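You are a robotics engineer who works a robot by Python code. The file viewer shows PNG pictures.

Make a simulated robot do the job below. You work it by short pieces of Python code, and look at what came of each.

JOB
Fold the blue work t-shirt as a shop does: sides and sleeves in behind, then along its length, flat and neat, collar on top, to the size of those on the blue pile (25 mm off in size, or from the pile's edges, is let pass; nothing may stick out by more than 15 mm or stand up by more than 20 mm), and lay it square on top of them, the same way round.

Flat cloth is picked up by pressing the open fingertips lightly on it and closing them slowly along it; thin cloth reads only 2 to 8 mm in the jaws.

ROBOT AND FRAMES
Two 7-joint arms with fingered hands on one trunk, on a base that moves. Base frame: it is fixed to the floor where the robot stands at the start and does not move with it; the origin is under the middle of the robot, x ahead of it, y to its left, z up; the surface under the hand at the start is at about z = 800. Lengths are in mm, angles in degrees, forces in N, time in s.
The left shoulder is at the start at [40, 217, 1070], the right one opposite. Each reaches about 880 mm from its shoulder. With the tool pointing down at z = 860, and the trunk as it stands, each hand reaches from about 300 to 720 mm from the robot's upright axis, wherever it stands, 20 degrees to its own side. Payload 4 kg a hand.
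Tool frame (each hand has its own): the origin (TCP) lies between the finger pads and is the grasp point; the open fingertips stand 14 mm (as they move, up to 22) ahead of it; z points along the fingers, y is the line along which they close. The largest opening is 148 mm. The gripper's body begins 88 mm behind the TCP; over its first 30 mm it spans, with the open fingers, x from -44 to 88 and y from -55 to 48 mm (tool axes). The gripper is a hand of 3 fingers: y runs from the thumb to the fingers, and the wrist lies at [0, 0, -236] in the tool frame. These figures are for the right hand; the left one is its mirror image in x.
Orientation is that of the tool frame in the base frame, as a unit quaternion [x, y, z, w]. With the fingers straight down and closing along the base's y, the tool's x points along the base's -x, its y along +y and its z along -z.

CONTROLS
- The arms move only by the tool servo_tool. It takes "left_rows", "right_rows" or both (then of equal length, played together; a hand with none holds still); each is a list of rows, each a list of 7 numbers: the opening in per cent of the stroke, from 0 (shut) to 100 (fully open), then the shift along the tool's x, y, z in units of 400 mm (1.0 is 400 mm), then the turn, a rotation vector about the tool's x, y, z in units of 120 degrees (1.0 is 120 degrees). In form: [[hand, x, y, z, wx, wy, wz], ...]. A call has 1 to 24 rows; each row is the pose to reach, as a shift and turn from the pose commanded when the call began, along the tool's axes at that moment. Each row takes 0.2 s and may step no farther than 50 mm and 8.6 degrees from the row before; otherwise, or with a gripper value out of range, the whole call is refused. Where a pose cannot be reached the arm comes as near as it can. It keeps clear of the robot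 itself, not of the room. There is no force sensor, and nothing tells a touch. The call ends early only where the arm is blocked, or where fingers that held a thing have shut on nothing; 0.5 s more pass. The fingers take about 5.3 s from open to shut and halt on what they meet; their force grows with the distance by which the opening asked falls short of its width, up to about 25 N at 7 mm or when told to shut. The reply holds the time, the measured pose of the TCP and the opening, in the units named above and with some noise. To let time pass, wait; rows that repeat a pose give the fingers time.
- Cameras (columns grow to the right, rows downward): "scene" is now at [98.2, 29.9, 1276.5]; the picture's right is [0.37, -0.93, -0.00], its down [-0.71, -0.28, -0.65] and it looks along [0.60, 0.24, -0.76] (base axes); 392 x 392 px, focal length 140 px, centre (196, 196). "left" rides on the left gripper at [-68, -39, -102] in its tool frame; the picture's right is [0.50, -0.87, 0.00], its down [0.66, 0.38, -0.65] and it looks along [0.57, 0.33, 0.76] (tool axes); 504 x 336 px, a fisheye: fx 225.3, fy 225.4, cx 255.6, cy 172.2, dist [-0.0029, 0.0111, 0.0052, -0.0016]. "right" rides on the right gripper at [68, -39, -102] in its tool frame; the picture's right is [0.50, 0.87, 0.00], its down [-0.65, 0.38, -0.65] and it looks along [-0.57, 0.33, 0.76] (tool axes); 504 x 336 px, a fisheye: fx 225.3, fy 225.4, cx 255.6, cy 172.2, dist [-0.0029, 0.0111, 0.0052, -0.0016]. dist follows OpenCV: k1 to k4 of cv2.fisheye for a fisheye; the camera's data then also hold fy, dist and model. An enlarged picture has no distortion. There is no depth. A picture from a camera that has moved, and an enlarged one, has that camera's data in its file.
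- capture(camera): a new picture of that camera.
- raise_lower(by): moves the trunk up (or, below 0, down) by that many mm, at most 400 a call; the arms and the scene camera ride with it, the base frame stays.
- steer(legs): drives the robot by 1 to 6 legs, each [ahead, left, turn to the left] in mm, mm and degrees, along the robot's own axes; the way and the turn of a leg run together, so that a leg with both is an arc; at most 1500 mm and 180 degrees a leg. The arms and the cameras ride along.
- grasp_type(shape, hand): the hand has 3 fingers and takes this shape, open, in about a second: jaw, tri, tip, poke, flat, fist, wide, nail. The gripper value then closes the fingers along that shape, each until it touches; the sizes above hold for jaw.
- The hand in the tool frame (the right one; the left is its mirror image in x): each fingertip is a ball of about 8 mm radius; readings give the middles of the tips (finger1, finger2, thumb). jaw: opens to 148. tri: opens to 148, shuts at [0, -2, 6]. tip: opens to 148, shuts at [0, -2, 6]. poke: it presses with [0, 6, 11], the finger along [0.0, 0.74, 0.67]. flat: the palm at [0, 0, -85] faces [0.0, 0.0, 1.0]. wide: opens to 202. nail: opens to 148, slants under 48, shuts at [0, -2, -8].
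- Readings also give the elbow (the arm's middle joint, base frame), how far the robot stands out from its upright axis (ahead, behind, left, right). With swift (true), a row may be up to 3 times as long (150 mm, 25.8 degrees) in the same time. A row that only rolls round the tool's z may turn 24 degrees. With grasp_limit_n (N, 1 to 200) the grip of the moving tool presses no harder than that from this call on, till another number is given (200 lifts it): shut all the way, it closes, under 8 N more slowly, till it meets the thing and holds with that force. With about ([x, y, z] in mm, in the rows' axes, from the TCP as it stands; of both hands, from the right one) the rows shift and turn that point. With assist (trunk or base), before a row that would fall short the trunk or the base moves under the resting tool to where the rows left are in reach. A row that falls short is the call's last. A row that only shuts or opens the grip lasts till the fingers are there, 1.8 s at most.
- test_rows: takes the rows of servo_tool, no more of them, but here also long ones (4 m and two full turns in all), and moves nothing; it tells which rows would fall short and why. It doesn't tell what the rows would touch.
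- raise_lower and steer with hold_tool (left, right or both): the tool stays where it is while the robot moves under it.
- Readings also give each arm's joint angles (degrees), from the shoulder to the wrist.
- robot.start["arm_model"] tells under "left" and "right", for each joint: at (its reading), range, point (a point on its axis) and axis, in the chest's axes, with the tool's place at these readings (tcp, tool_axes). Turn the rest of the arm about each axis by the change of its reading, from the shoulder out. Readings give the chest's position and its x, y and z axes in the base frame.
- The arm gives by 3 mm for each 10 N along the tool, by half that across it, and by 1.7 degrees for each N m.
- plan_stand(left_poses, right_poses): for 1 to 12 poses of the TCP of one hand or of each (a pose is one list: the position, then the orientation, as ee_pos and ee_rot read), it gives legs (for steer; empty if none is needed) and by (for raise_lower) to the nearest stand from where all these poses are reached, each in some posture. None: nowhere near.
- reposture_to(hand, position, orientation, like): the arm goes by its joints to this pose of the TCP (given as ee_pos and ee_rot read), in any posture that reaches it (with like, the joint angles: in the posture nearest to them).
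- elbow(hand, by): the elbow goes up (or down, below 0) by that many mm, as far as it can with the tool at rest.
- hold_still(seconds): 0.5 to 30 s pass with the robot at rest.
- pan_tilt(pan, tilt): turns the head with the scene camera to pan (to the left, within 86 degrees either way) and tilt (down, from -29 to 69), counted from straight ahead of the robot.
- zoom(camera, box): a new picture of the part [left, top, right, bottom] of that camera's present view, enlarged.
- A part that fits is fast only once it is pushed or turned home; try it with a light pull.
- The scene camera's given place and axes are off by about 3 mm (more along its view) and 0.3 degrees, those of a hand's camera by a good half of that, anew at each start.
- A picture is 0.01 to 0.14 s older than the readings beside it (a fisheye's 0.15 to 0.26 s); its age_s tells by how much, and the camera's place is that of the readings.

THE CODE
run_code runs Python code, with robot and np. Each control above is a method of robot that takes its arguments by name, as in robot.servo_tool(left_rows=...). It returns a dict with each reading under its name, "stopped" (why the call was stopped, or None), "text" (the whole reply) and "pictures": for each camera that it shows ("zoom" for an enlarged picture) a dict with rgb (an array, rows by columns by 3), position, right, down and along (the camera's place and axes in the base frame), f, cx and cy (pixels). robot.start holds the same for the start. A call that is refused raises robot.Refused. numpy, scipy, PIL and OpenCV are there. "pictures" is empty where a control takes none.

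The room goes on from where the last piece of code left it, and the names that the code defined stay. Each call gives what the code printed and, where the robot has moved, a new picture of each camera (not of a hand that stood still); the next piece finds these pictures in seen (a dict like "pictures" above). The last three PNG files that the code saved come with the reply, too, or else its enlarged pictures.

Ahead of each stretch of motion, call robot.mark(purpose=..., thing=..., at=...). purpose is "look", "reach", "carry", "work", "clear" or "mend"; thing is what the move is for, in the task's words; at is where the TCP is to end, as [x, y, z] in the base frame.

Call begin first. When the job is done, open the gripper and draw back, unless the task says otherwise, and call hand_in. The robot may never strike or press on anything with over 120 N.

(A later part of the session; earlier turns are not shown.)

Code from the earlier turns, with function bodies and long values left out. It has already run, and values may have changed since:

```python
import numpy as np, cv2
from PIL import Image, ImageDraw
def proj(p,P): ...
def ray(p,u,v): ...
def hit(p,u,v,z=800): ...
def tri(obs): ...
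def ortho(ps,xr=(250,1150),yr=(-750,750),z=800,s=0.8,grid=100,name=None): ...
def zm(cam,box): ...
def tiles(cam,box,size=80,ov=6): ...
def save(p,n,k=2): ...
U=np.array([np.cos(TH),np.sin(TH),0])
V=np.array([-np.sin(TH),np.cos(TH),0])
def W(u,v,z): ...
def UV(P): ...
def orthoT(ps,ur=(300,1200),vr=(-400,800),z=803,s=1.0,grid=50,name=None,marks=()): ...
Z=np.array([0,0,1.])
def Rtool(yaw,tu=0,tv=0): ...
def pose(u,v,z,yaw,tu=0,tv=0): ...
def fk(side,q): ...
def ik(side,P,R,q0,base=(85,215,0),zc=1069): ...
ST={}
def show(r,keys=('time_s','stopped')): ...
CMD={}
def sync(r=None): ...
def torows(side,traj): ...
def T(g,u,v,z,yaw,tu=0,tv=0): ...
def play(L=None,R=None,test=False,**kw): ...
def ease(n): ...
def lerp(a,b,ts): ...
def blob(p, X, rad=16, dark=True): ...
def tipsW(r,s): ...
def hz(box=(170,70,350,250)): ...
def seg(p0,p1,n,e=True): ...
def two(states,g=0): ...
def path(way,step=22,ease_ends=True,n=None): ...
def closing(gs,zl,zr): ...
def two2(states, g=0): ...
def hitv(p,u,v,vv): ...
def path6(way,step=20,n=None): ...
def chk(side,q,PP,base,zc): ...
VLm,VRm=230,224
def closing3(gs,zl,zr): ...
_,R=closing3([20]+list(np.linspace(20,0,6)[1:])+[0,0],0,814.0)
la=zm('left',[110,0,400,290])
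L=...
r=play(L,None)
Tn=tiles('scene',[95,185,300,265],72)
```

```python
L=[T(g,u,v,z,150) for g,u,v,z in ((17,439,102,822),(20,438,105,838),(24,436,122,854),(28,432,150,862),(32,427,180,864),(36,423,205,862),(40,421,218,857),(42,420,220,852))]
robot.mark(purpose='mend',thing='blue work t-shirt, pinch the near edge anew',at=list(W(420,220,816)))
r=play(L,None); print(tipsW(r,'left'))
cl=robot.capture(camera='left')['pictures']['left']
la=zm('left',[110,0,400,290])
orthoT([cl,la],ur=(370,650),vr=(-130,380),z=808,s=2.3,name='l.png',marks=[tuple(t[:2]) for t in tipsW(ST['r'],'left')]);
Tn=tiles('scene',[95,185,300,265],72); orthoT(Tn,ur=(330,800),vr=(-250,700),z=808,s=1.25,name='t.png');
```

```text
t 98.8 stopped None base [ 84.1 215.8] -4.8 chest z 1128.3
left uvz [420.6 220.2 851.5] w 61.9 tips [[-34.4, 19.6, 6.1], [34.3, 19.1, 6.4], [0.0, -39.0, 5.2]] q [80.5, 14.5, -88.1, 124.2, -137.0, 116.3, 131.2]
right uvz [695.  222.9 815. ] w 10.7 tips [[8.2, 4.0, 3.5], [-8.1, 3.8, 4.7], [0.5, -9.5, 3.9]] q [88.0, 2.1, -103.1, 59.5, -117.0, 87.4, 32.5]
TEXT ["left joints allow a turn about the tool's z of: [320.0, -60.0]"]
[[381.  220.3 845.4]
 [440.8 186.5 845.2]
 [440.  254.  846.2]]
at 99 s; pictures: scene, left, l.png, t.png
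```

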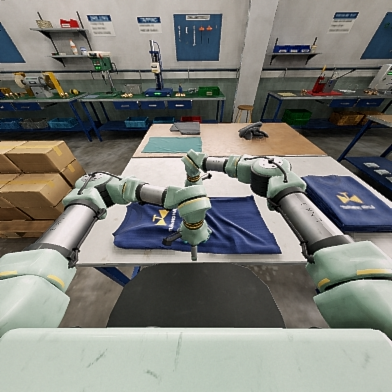

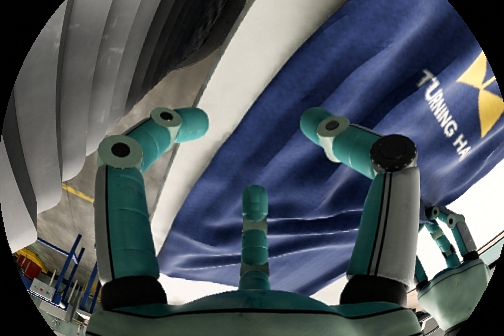

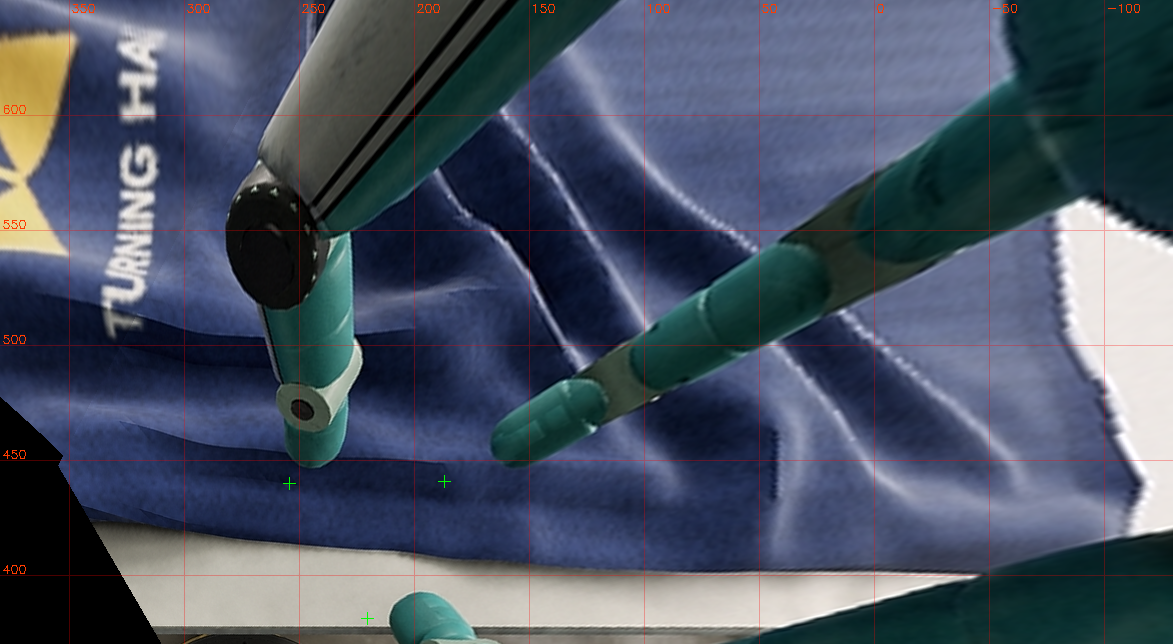

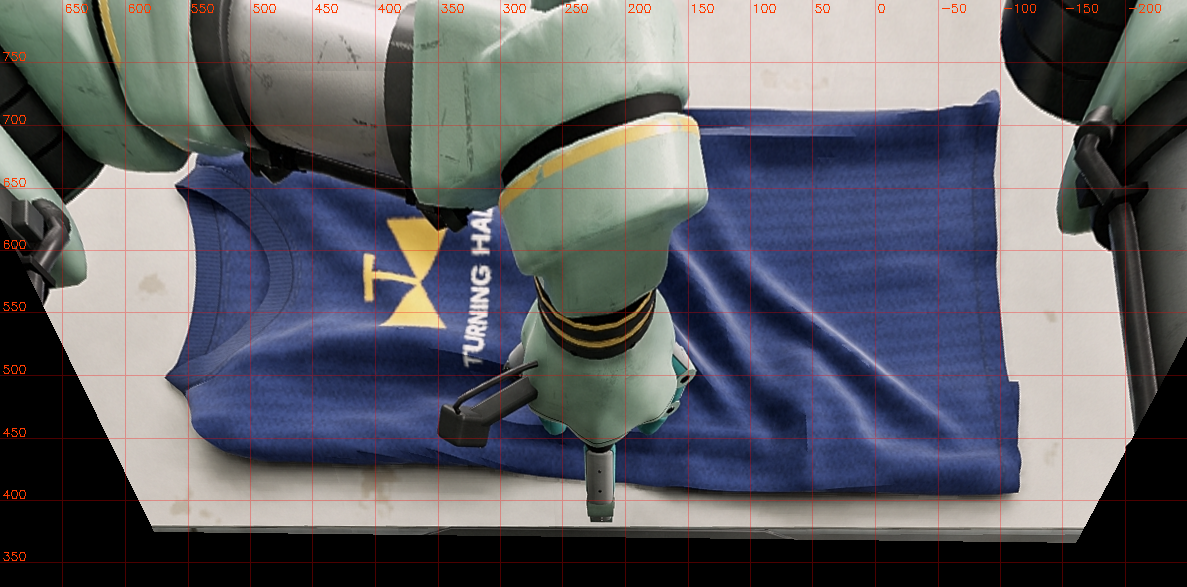

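```python
ULs=414.5; VLm=217; W0=42
L=[T(42,u,v,z,150) for u,v,z in ((416,218,838),(ULs,VLm,824),(ULs,VLm,817.5),(ULs,VLm,815),(ULs,VLm,815))]
def cl_(gs,z): return [T(g,ULs+0.37*(W0-max(g,4)),VLm,z,150) for g in gs]
r=play(L+cl_([39,36,33],815),None); print(tipsW(r,'left'))
save(zm('left',[130,30,390,290]),'a.png')
```

```text
t 101.4 stopped stopped in row 8 (left hand): the held thing left the tool; the commanded pose is now the measured one base [ 84.1 215.8] -4.8 chest z 1128.3
left uvz [417.6 216.7 816.4] w 53.6 tips [[-28.6, 16.2, 6.2], [29.0, 15.9, 6.0], [-0.4, -34.1, 5.2]] q [76.9, 14.1, -91.4, 123.1, -141.1, 113.8, 132.0]
right uvz [695.1 223.  815.1] w 10.7 tips [[8.2, 4.0, 3.5], [-8.1, 3.8, 4.7], [0.5, -9.5, 3.9]] q [88.0, 2.0, -103.1, 59.4, -116.9, 87.4, 32.3]
TEXT ["left joints allow a turn about the tool's z of: [330.0, -60.0]", 'stopped in row 8 (left hand): the held thing left the tool; the commanded pose is now the measured one']
[[384.8 216.9 810.1]
 [434.9 188.5 810.5]
 [434.3 246.5 811.2]]
at 101 s; pictures: scene, left, a.png
```

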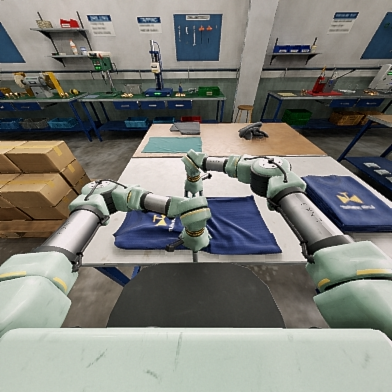

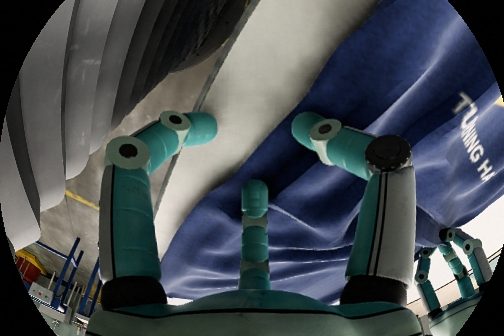

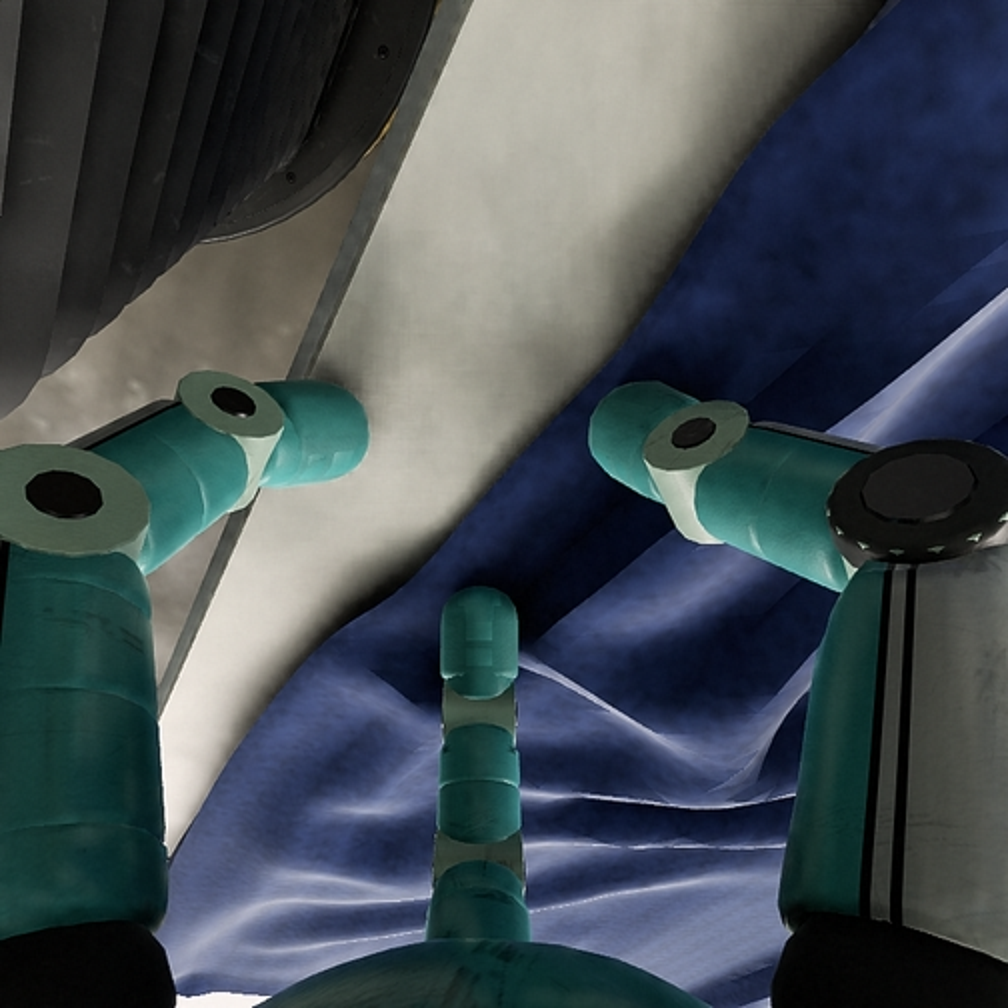

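```python
sync()
def cl_(gs,z,tv=1.5): return [T(g,ULs+0.37*(W0-max(g,4)),VLm,z,150,0,tv) for g in gs]
r=play(cl_([33,33,30,27,24],814.6),None); print(tipsW(r,'left'))
save(zm('left',[130,30,390,290]),'a.png')
```

```text
t 103.0 stopped None base [ 84.1 215.8] -4.8 chest z 1128.3
left uvz [421.6 217.  814.4] w 14.0 tips [[-7.0, 3.2, 2.0], [7.3, 4.0, 2.4], [0.1, -11.6, 3.0]] q [77.4, 13.3, -92.2, 121.5, -140.8, 114.3, 131.2]
right uvz [695.1 223.1 815.3] w 10.7 tips [[8.2, 4.0, 3.5], [-8.1, 3.8, 4.7], [0.5, -9.5, 3.9]] q [88.0, 2.0, -103.1, 59.5, -116.9, 87.4, 32.4]
TEXT ["left joints allow a turn about the tool's z of: [330.0, -60.0]"]
[[414.  217.7 812.4]
 [426.  209.9 811.8]
 [427.5 227.1 811.6]]
at 103 s; pictures: scene, left, a.png
```

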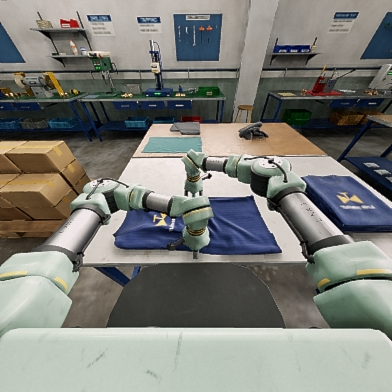

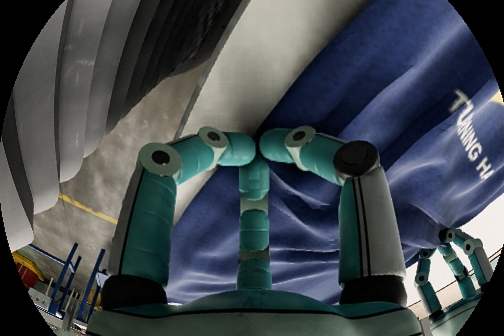

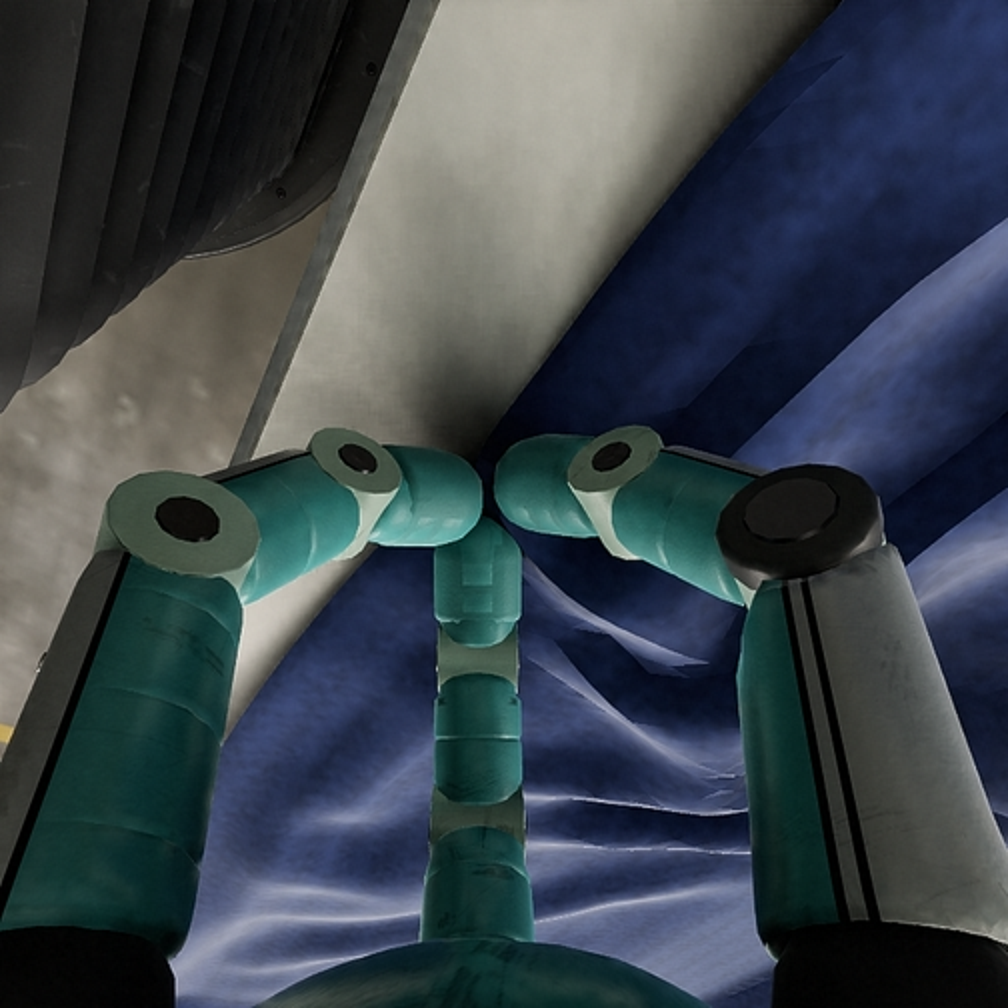

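```python
r=play([T(0,422.5,VLm,814.2,150,0,1.5)]*2,None); print(tipsW(r,'left'))
robot.mark(purpose='work',thing='blue work t-shirt, fold along its length',at=list(W(422,VLm,1100)))
r0=UV(CMD['right'][0])
L=[T(0,422.5,VLm+3*t,814.2+dz,150,0,1.5*(1-t)) for t,dz in ((0.1,5),(0.4,15),(0.7,28),(1,40))]
R=[T(0,r0[0],r0[1],r0[2]+dz,90,7) for dz in (5,15,28,40)]
r=play(L,R)
hz((130,30,390,290));
save(zm('scene',[100,150,300,280]),'s.png',3)
```

```text
t 103.9 stopped None base [ 84.1 215.8] -4.8 chest z 1128.3
left uvz [422.8 217.  815.1] w 10.9 tips [[-3.3, 3.4, 2.2], [5.9, 5.2, 3.2], [-0.7, -10.0, 4.2]] q [77.5, 13.3, -92.1, 121.3, -140.6, 114.3, 131.0]
right uvz [695.1 223.1 815.2] w 10.7 tips [[8.2, 4.0, 3.5], [-8.1, 3.8, 4.7], [0.5, -9.5, 3.9]] q [88.0, 2.0, -103.1, 59.4, -116.9, 87.4, 32.4]
TEXT ["left joints allow a turn about the tool's z of: [330.0, -60.0]"]
[[418.3 215.7 812.9]
 [425.4 209.6 811.7]
 [427.2 226.1 811.1]]
t 105.1 stopped None base [ 84.1 215.8] -4.8 chest z 1128.3
left uvz [423.2 219.8 853.5] w 10.9 tips [[-3.3, 3.4, 2.2], [5.9, 5.2, 3.2], [-0.7, -10.0, 4.2]] q [80.9, 14.4, -88.0, 123.7, -136.7, 116.4, 130.7]
right uvz [695.  222.7 855. ] w 10.7 tips [[8.2, 4.0, 3.5], [-8.1, 3.8, 4.7], [0.5, -9.5, 3.9]] q [92.1, 2.8, -102.5, 61.5, -115.4, 90.6, 31.5]
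TEXT ["left joints allow a turn about the tool's z of: [320.0, -60.0]", "right joints allow a turn about the tool's z of: [150.0, -200.0]"]
at 106 s; pictures: scene, right, left, hz.png, s.png
```

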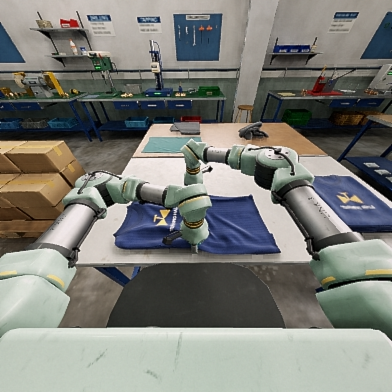

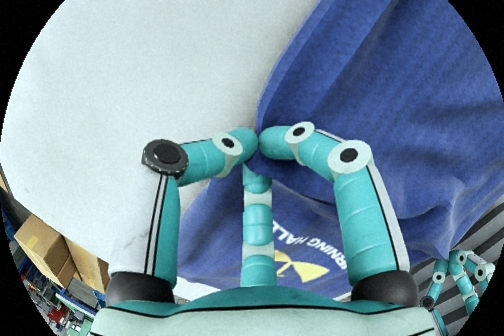

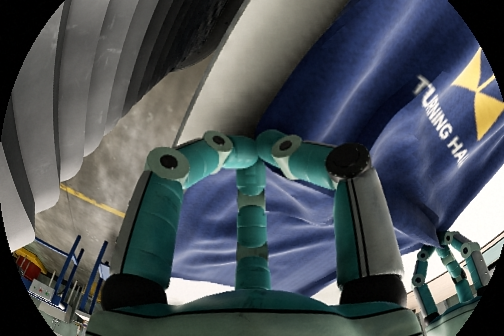

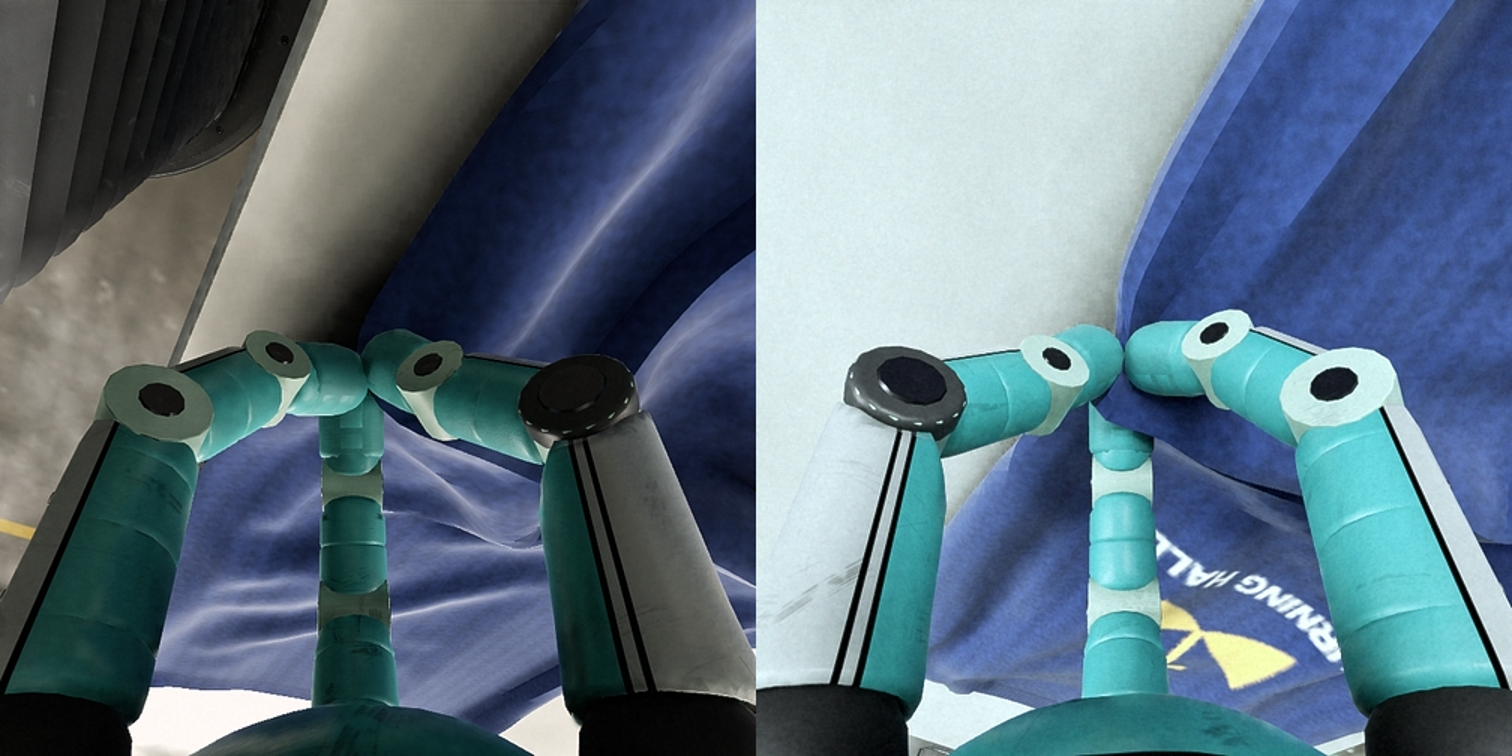

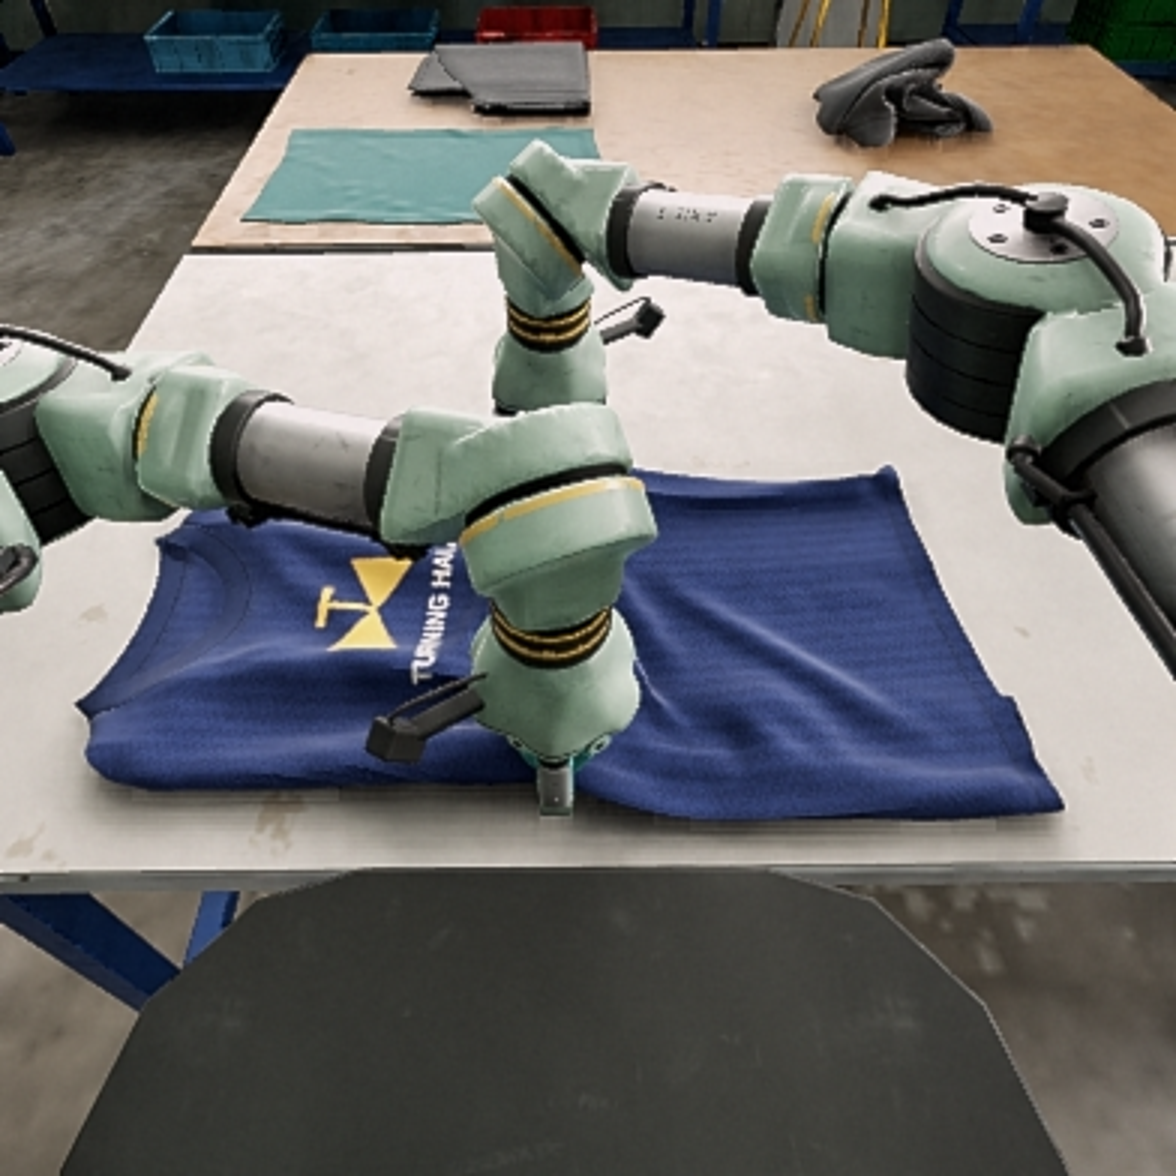

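```python
l0=UV(CMD['left'][0]); r0=UV(CMD['right'][0]); print(l0,r0)
L=[];R=[]
for t in ease(13):
    s=min(1,t*2.5); z=855+(1090-855)*t
    L.append(T(0,l0[0]+14*t-3*s,l0[1]+2*s,z,150)); R.append(T(0,r0[0]+14*t+3*s,r0[1],z,90,7+15*t))
t_=play(L,R,test=True)
if 'every row' in t_['text']:
    r=play(L,R)
    hz((60,0,440,336));
    save(zm('scene',[100,110,300,290]),'s.png',3)
```

```text
[422.5 220.  854.2] [695.1 223.  855.1]
every row is in reach
left fingertips at the last pose, as now bent (base frame): [[445.0, 185.0, 1087.0], [452.0, 177.0, 1086.0], [456.0, 194.0, 1085.0]]
right fingertips at the last pose, as now bent (base frame): [[725.0, 156.0, 1084.0], [726.0, 172.0, 1084.0], [737.0, 163.0, 1089.0]]
t 108.6 stopped None base [ 84.1 215.8] -4.8 chest z 1128.3
left uvz [ 433.3  222.3 1089.8] w 10.9 tips [[-3.3, 3.4, 2.2], [5.9, 5.2, 3.2], [-0.7, -10.0, 4.2]] q [107.8, 13.5, -71.4, 111.2, -112.6, 130.9, 116.7]
right uvz [ 711.2  223.2 1090.4] w 10.7 tips [[8.2, 4.0, 3.5], [-8.1, 3.8, 4.7], [0.5, -9.5, 3.9]] q [115.2, 4.2, -99.5, 65.5, -113.7, 99.4, 29.3]
TEXT ["left joints allow a turn about the tool's z of: [290.0, -70.0]", "right joints allow a turn about the tool's z of: [160.0, -200.0]"]
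at 109 s; pictures: scene, right, left, hz.png, s.png
```

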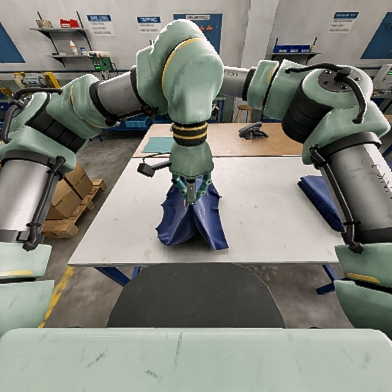

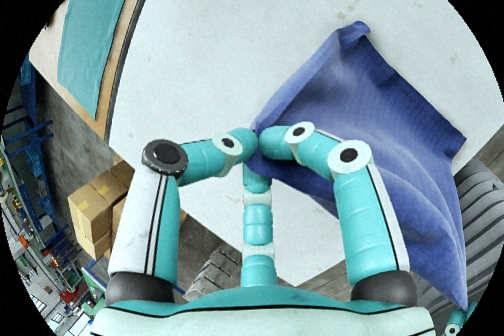

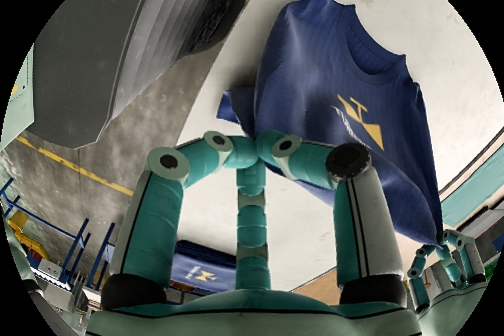

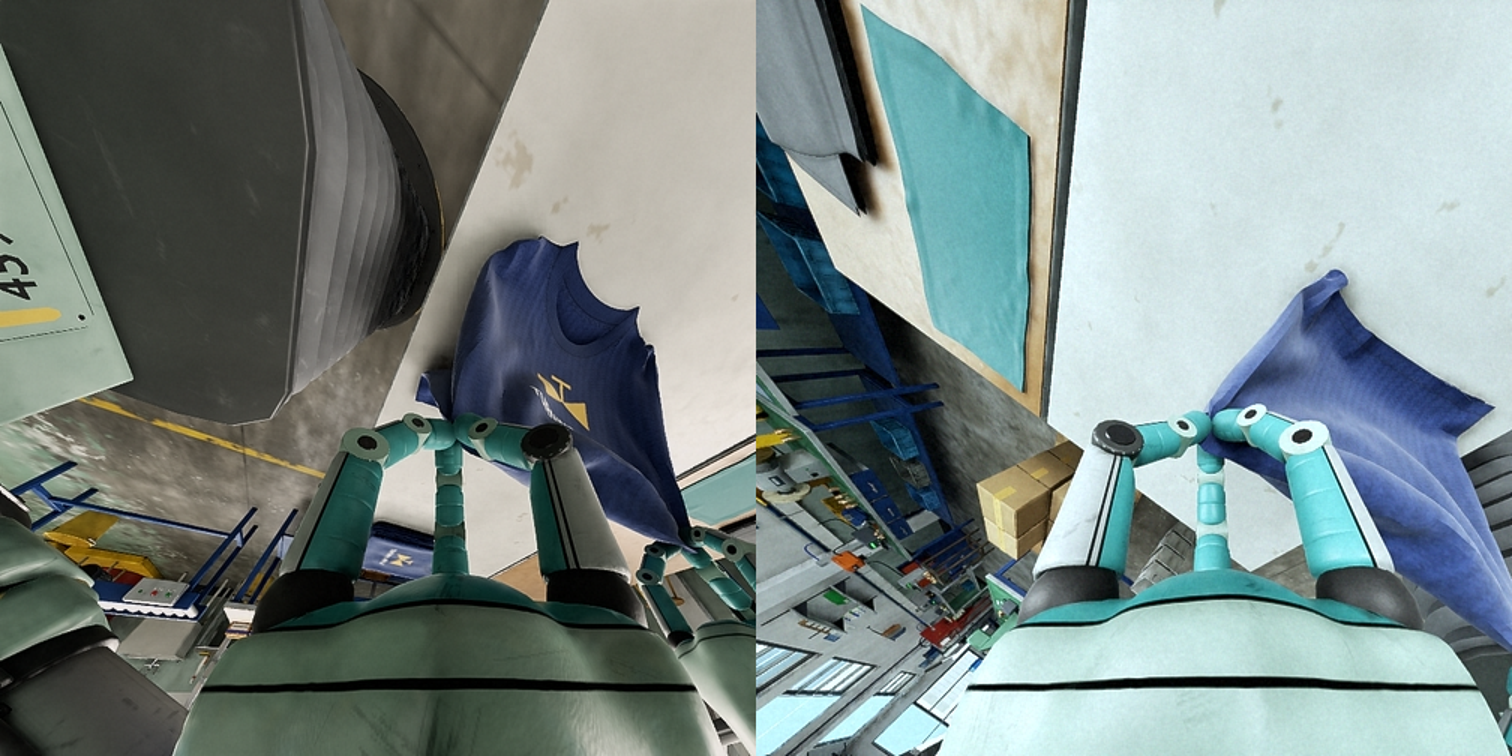

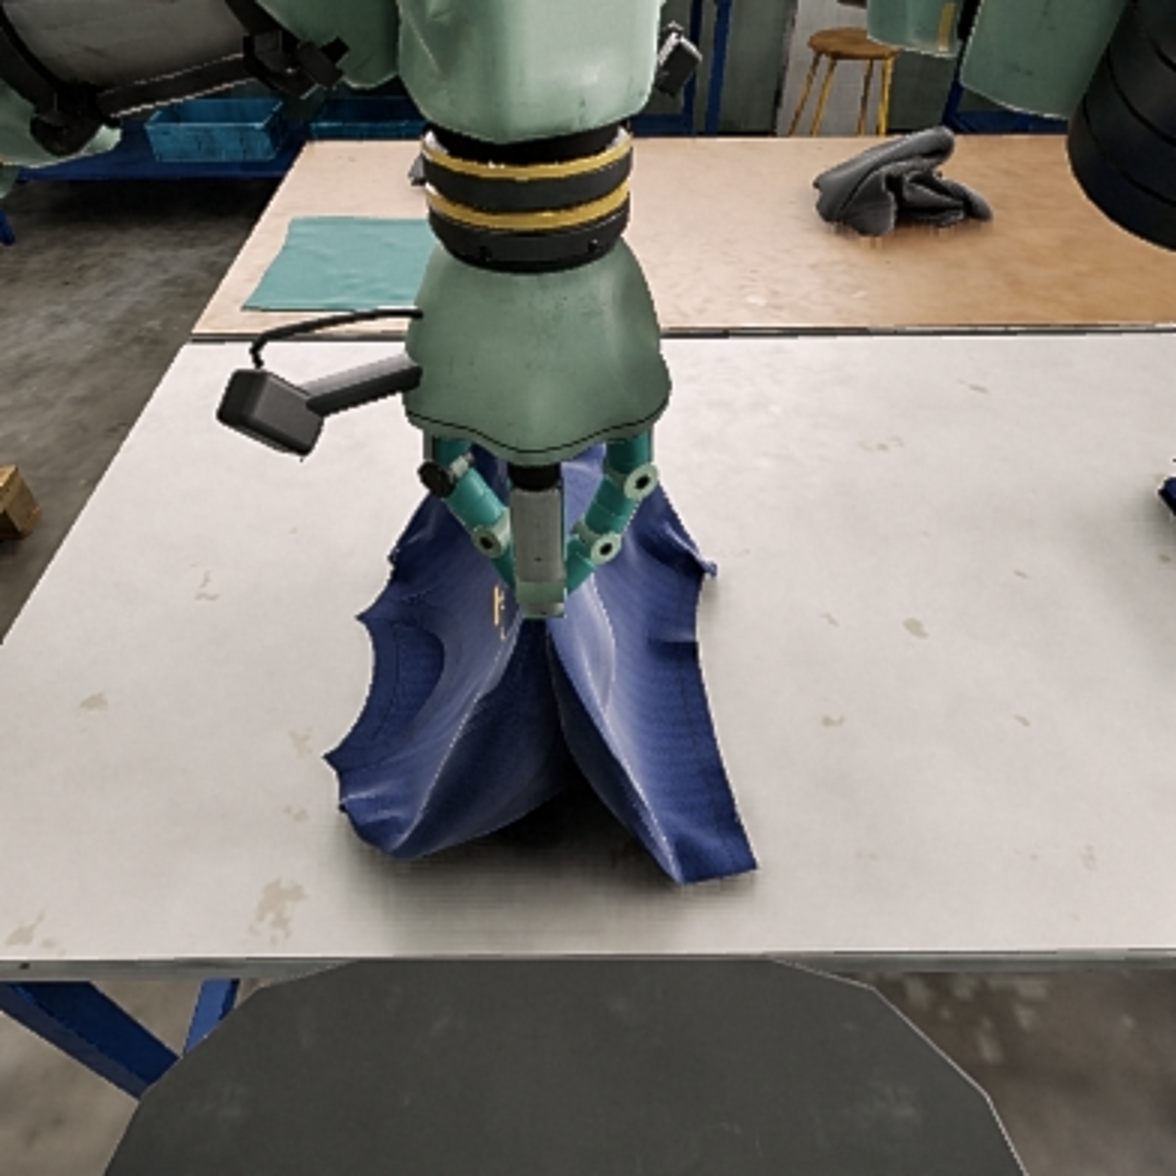

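```python
r=robot.raise_lower(by=115); show(r); sync()
hz((60,0,440,336));
save(zm('scene',[130,130,270,300]),'s.png',3)
```

```text
t 111.5 stopped None base [ 84.1 215.8] -4.8 chest z 1243.3
left uvz [ 434.9  221.8 1203.6] w 10.9 tips [[-3.3, 3.4, 2.2], [5.9, 5.2, 3.2], [-0.7, -10.0, 4.2]] q [107.3, 13.3, -70.9, 111.2, -113.5, 131.6, 116.5]
right uvz [ 712.6  223.2 1203.6] w 10.4 tips [[8.2, 4.0, 3.5], [-8.1, 3.8, 4.7], [0.5, -9.5, 3.9]] q [114.7, 4.3, -98.9, 65.6, -114.7, 100.0, 29.2]
at 113 s; pictures: scene, right, left, hz.png, s.png
```

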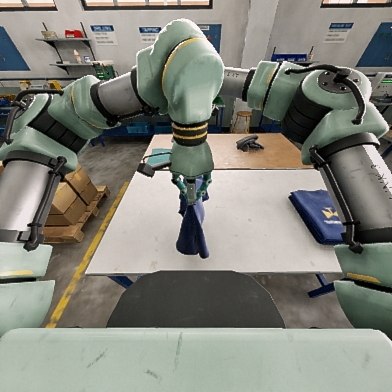

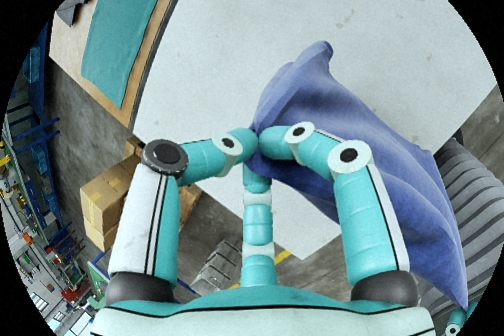

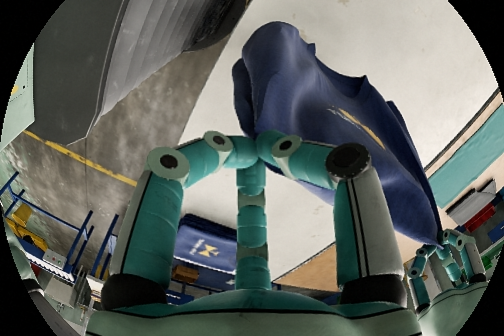

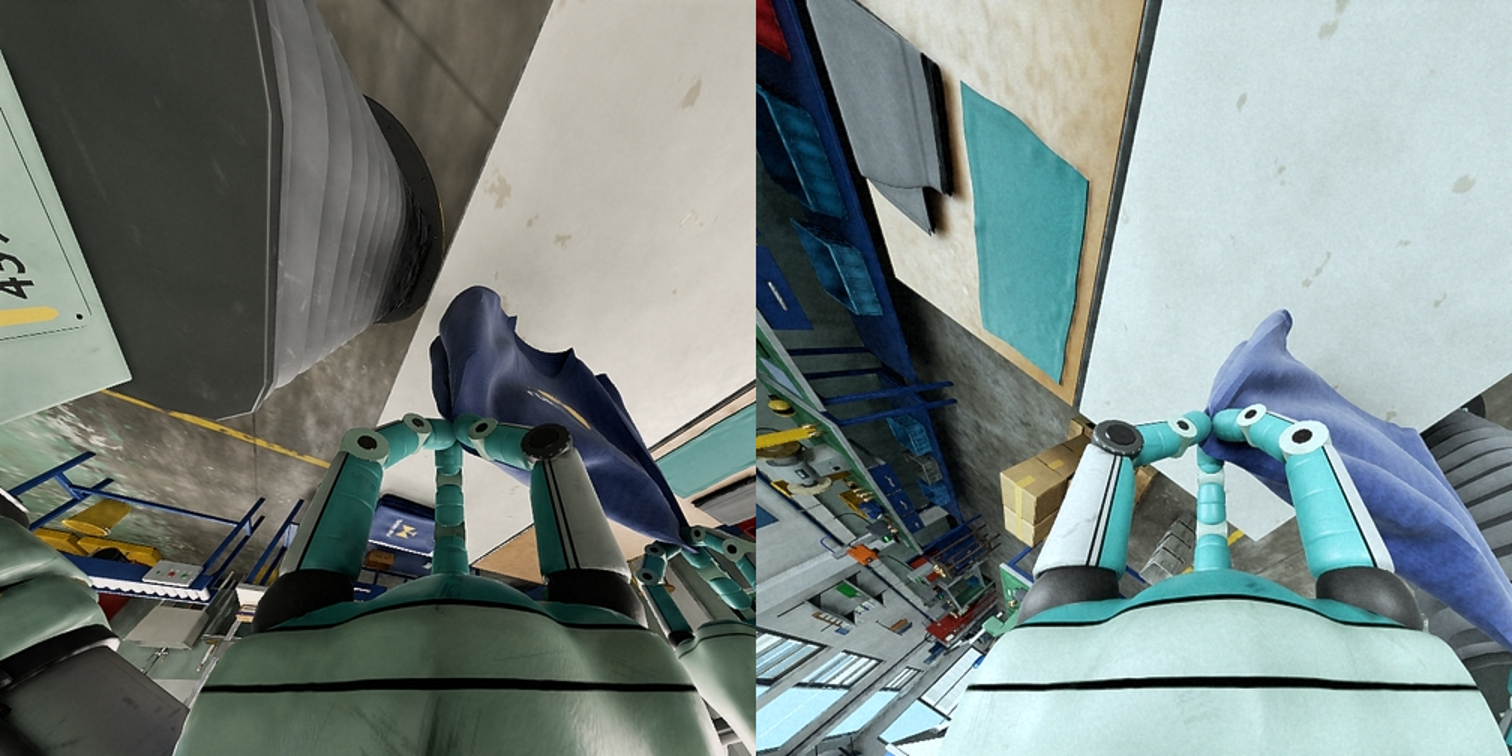

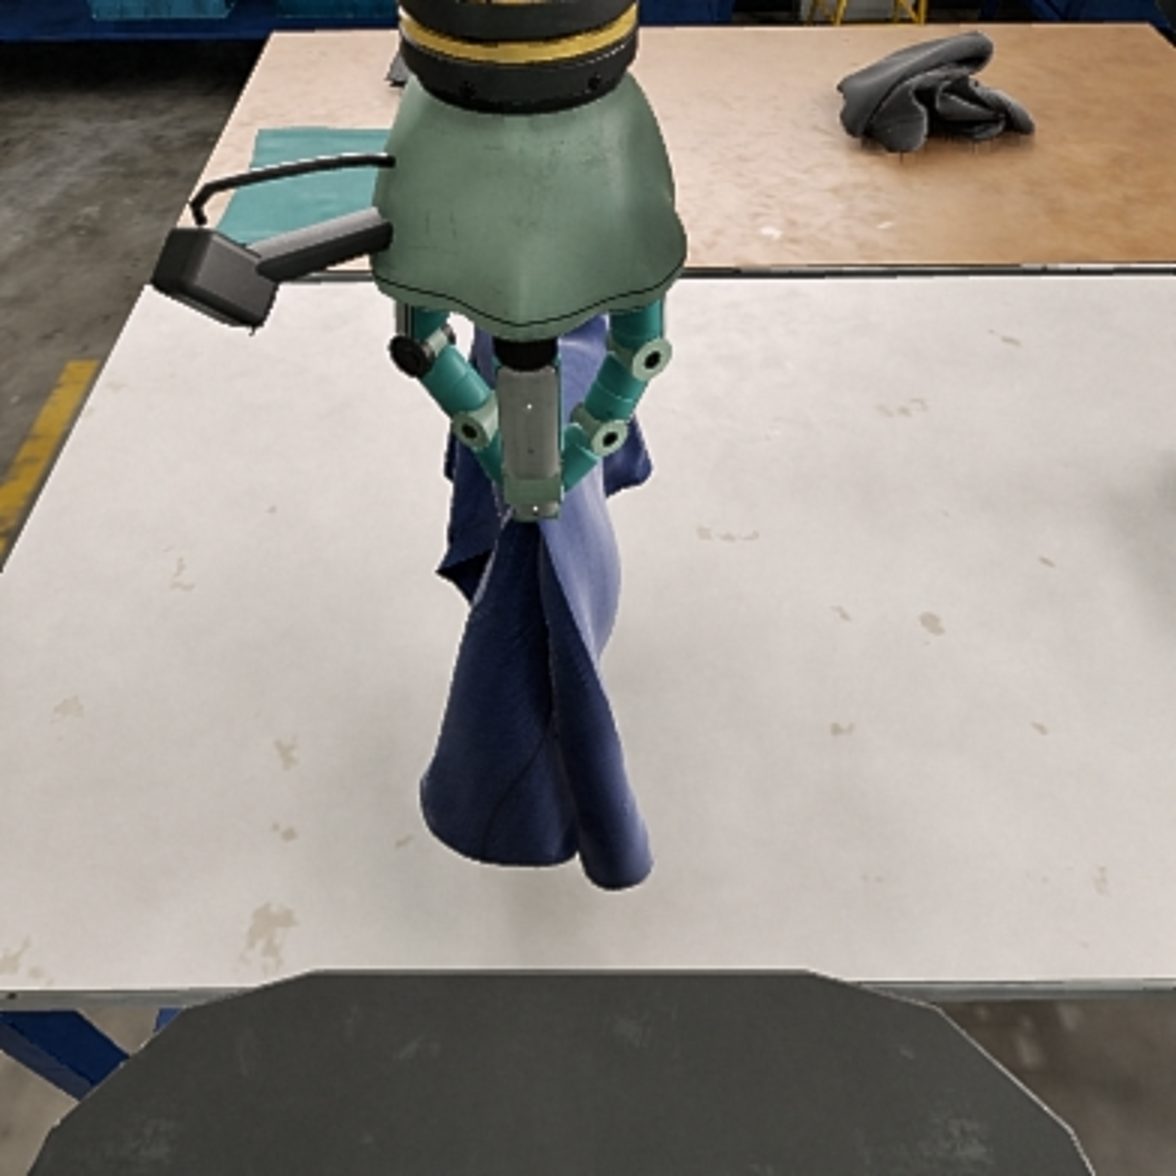

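```python
l0=UV(CMD['left'][0]); r0=UV(CMD['right'][0]); c0=(l0+r0)/2; HS=np.linalg.norm((l0-r0)[:2])/2; print(HS)
a0=np.arctan2(r0[1]-l0[1],r0[0]-l0[0])
c1=np.array([620,216,1262.])
L=[];R=[]
for t in ease(20):
    c=c0+(c1-c0)*np.array([t,t,min(1,t*1.5)]); a=a0+(-np.pi/2-a0)*t; dv=np.array([np.cos(a),np.sin(a),0])*HS
    L.append(T(0,*(c-dv),150-90*t,28*t)); R.append(T(0,*(c+dv),90-90*t,22+6*t))
t_=play(L,R,test=True)
if 'every row' in t_['text']:
    robot.mark(purpose='carry',thing='blue work t-shirt to the blue pile',at=list(W(505,-385,878)))
    r=play(L,R)
    hz((60,0,440,336));
    save(zm('scene',[110,110,290,290]),'s.png',3)
```

```text
138.8590112308164
every row is in reach
left fingertips at the last pose, as now bent (base frame): [[646.0, 308.0, 1261.0], [640.0, 301.0, 1257.0], [655.0, 297.0, 1264.0]]
right fingertips at the last pose, as now bent (base frame): [[618.0, 31.0, 1255.0], [632.0, 29.0, 1263.0], [623.0, 17.0, 1259.0]]
t 118.0 stopped None base [ 84.1 215.8] -4.8 chest z 1243.3
left uvz [ 619.3  354.1 1263. ] w 10.4 tips [[-3.5, 3.1, 1.2], [7.2, 5.0, 3.3], [-0.7, -10.0, 4.2]] q [123.1, 33.7, -92.5, 104.3, -121.2, 108.4, 6.3]
right uvz [ 618.2   76.3 1262.5] w 10.4 tips [[8.2, 3.3, 3.4], [-8.1, 3.8, 4.7], [0.5, -9.5, 3.9]] q [118.5, 32.6, -86.2, 103.4, -126.6, 114.5, 122.8]
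TEXT ["left joints allow a turn about the tool's z of: [180.0, -190.0]", "right joints allow a turn about the tool's z of: [70.0, -300.0]"]
at 119 s; pictures: scene, right, left, hz.png, s.png
```

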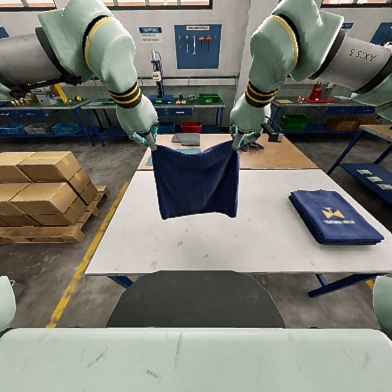

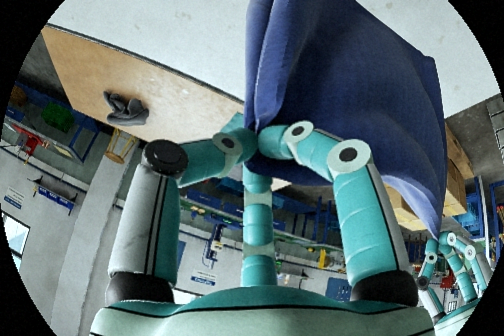

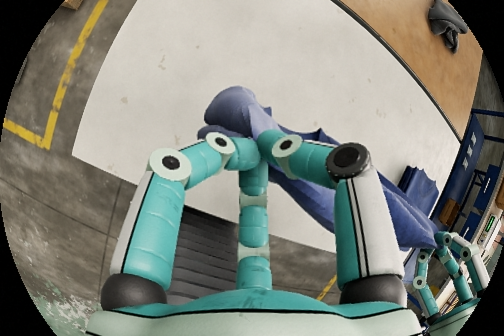

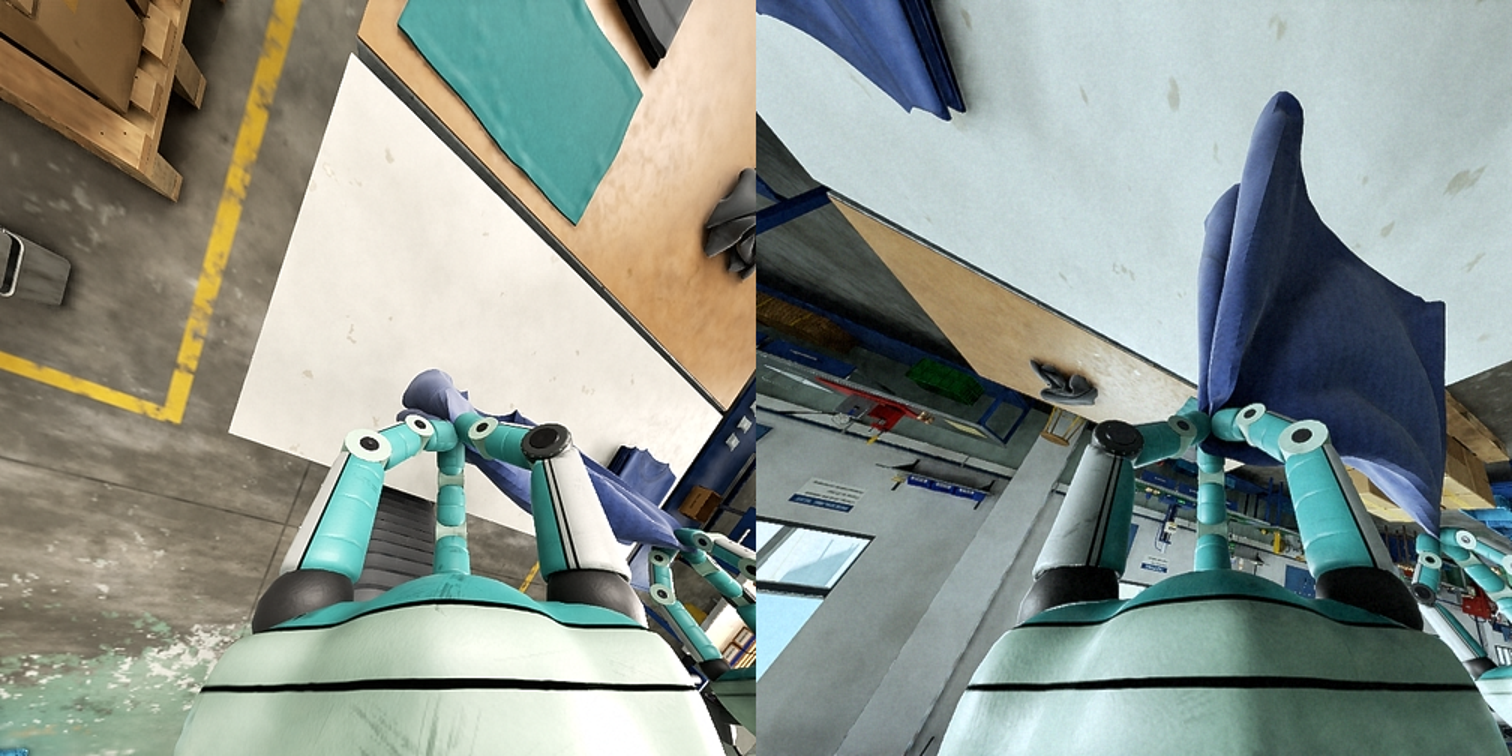

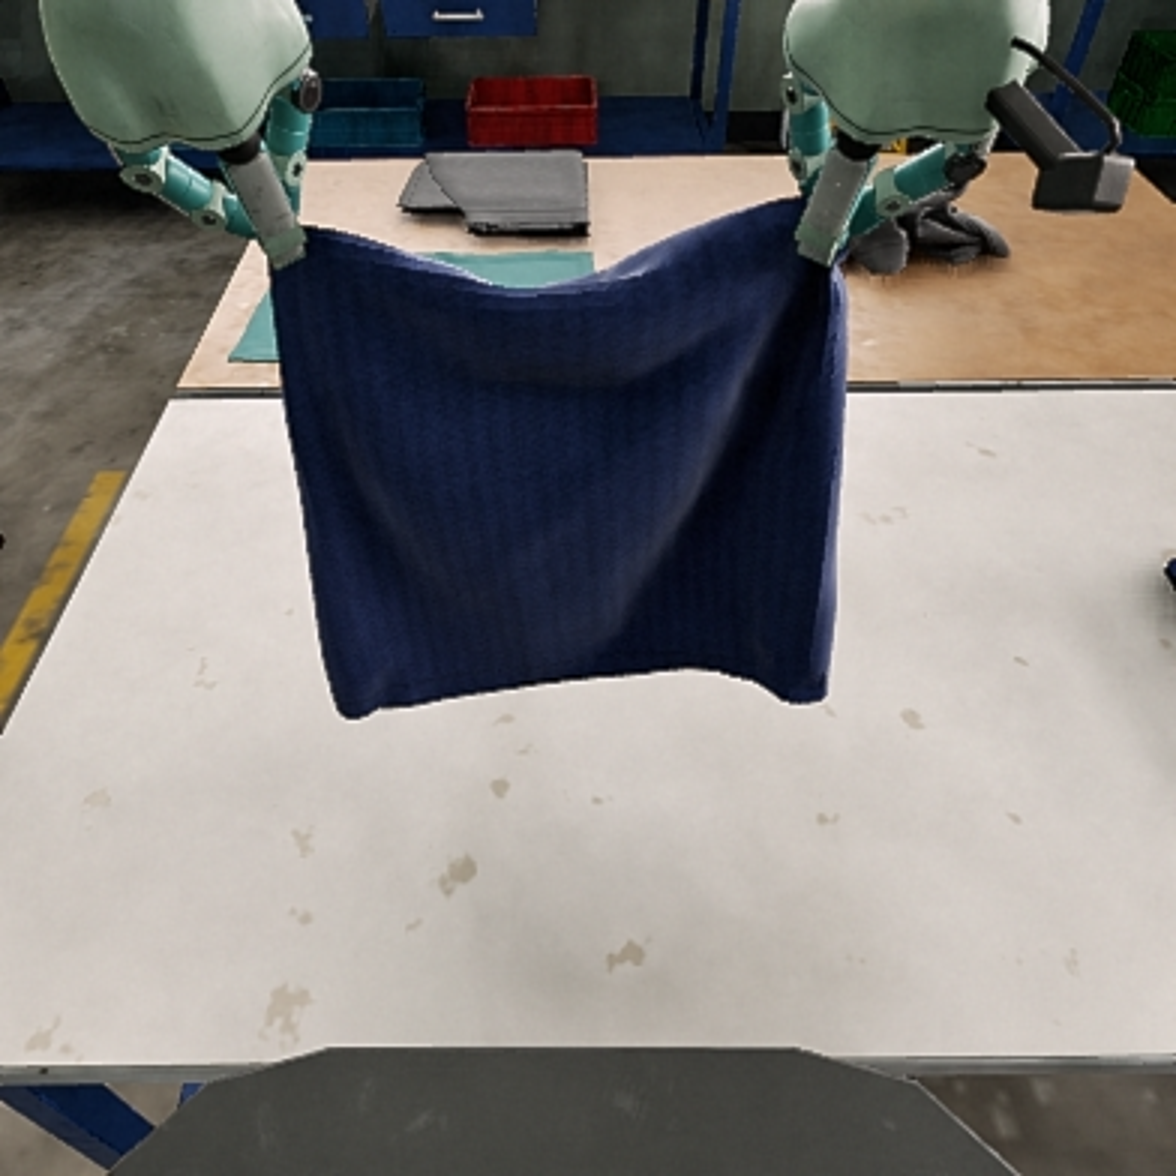

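```python
def orthoV(ps,uu,vr,zr,s=2,name=None,grid=50):
    if isinstance(ps,dict): ps=[ps]
    zs=zr[1]-np.arange(int((zr[1]-zr[0])*s))/s; vs=vr[1]-np.arange(int((vr[1]-vr[0])*s))/s
    A,B=np.meshgrid(zs,vs,indexing='ij'); P=uu*U+B[...,None]*V+A[...,None]*Z
    out=np.zeros(A.shape+(3,),np.uint8)
    for p in ps:
        uv=(proj(p,P)-0.5).astype(np.float32); h,w=p['rgb'].shape[:2]
        im=cv2.remap(p['rgb'],uv[...,0],uv[...,1],cv2.INTER_CUBIC); m=(uv[...,0]>=1)&(uv[...,0]<=w-2)&(uv[...,1]>=1)&(uv[...,1]<=h-2); out[m]=im[m]
    out=(255*(out/255.)**0.7).astype(np.uint8); ov=out.copy()
    gz=np.arange(np.ceil(zr[0]/grid)*grid,zr[1],grid); gv=np.arange(np.ceil(vr[0]/grid)*grid,vr[1],grid)
    for x in gz: r=int(round((zr[1]-x)*s)); cv2.line(ov,(0,r),(out.shape[1],r),(255,0,0),1); cv2.putText(ov,str(int(x)),(2,r-2),0,0.4,(255,0,0),1)
    for y in gv: c=int(round((vr[1]-y)*s)); cv2.line(ov,(c,0),(c,out.shape[0]),(255,0,0),1); cv2.putText(ov,str(int(y)),(c+2,12),0,0.4,(255,0,0),1)
    Image.fromarray(cv2.addWeighted(ov,0.5,out,0.5,0)).save(name)
zs=zm('scene',[140,125,255,240])
orthoV(zs,605,(0,430),(840,1300),name='v.png')
zq2=zm('scene',[282,178,382,262]); save(zq2,'zq.png',3)
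orthoT([zq2],ur=(420,900),vr=(-750,-300),z=855,s=2,name='pt.png');
cr=seen['right']; 
X,res=tri([(zs,*proj(zs,hit(zm('scene',[110,110,290,290]),352/3,718/3,900))),(cr,432,56)]); print('hem left corner',UV(X),res)
```

```text
hem left corner [567.4 356.7 917. ] [array([2.2, 2.7]), array([0. , 2.3])]
at 119 s; pictures: v.png, zq.png, pt.png
```

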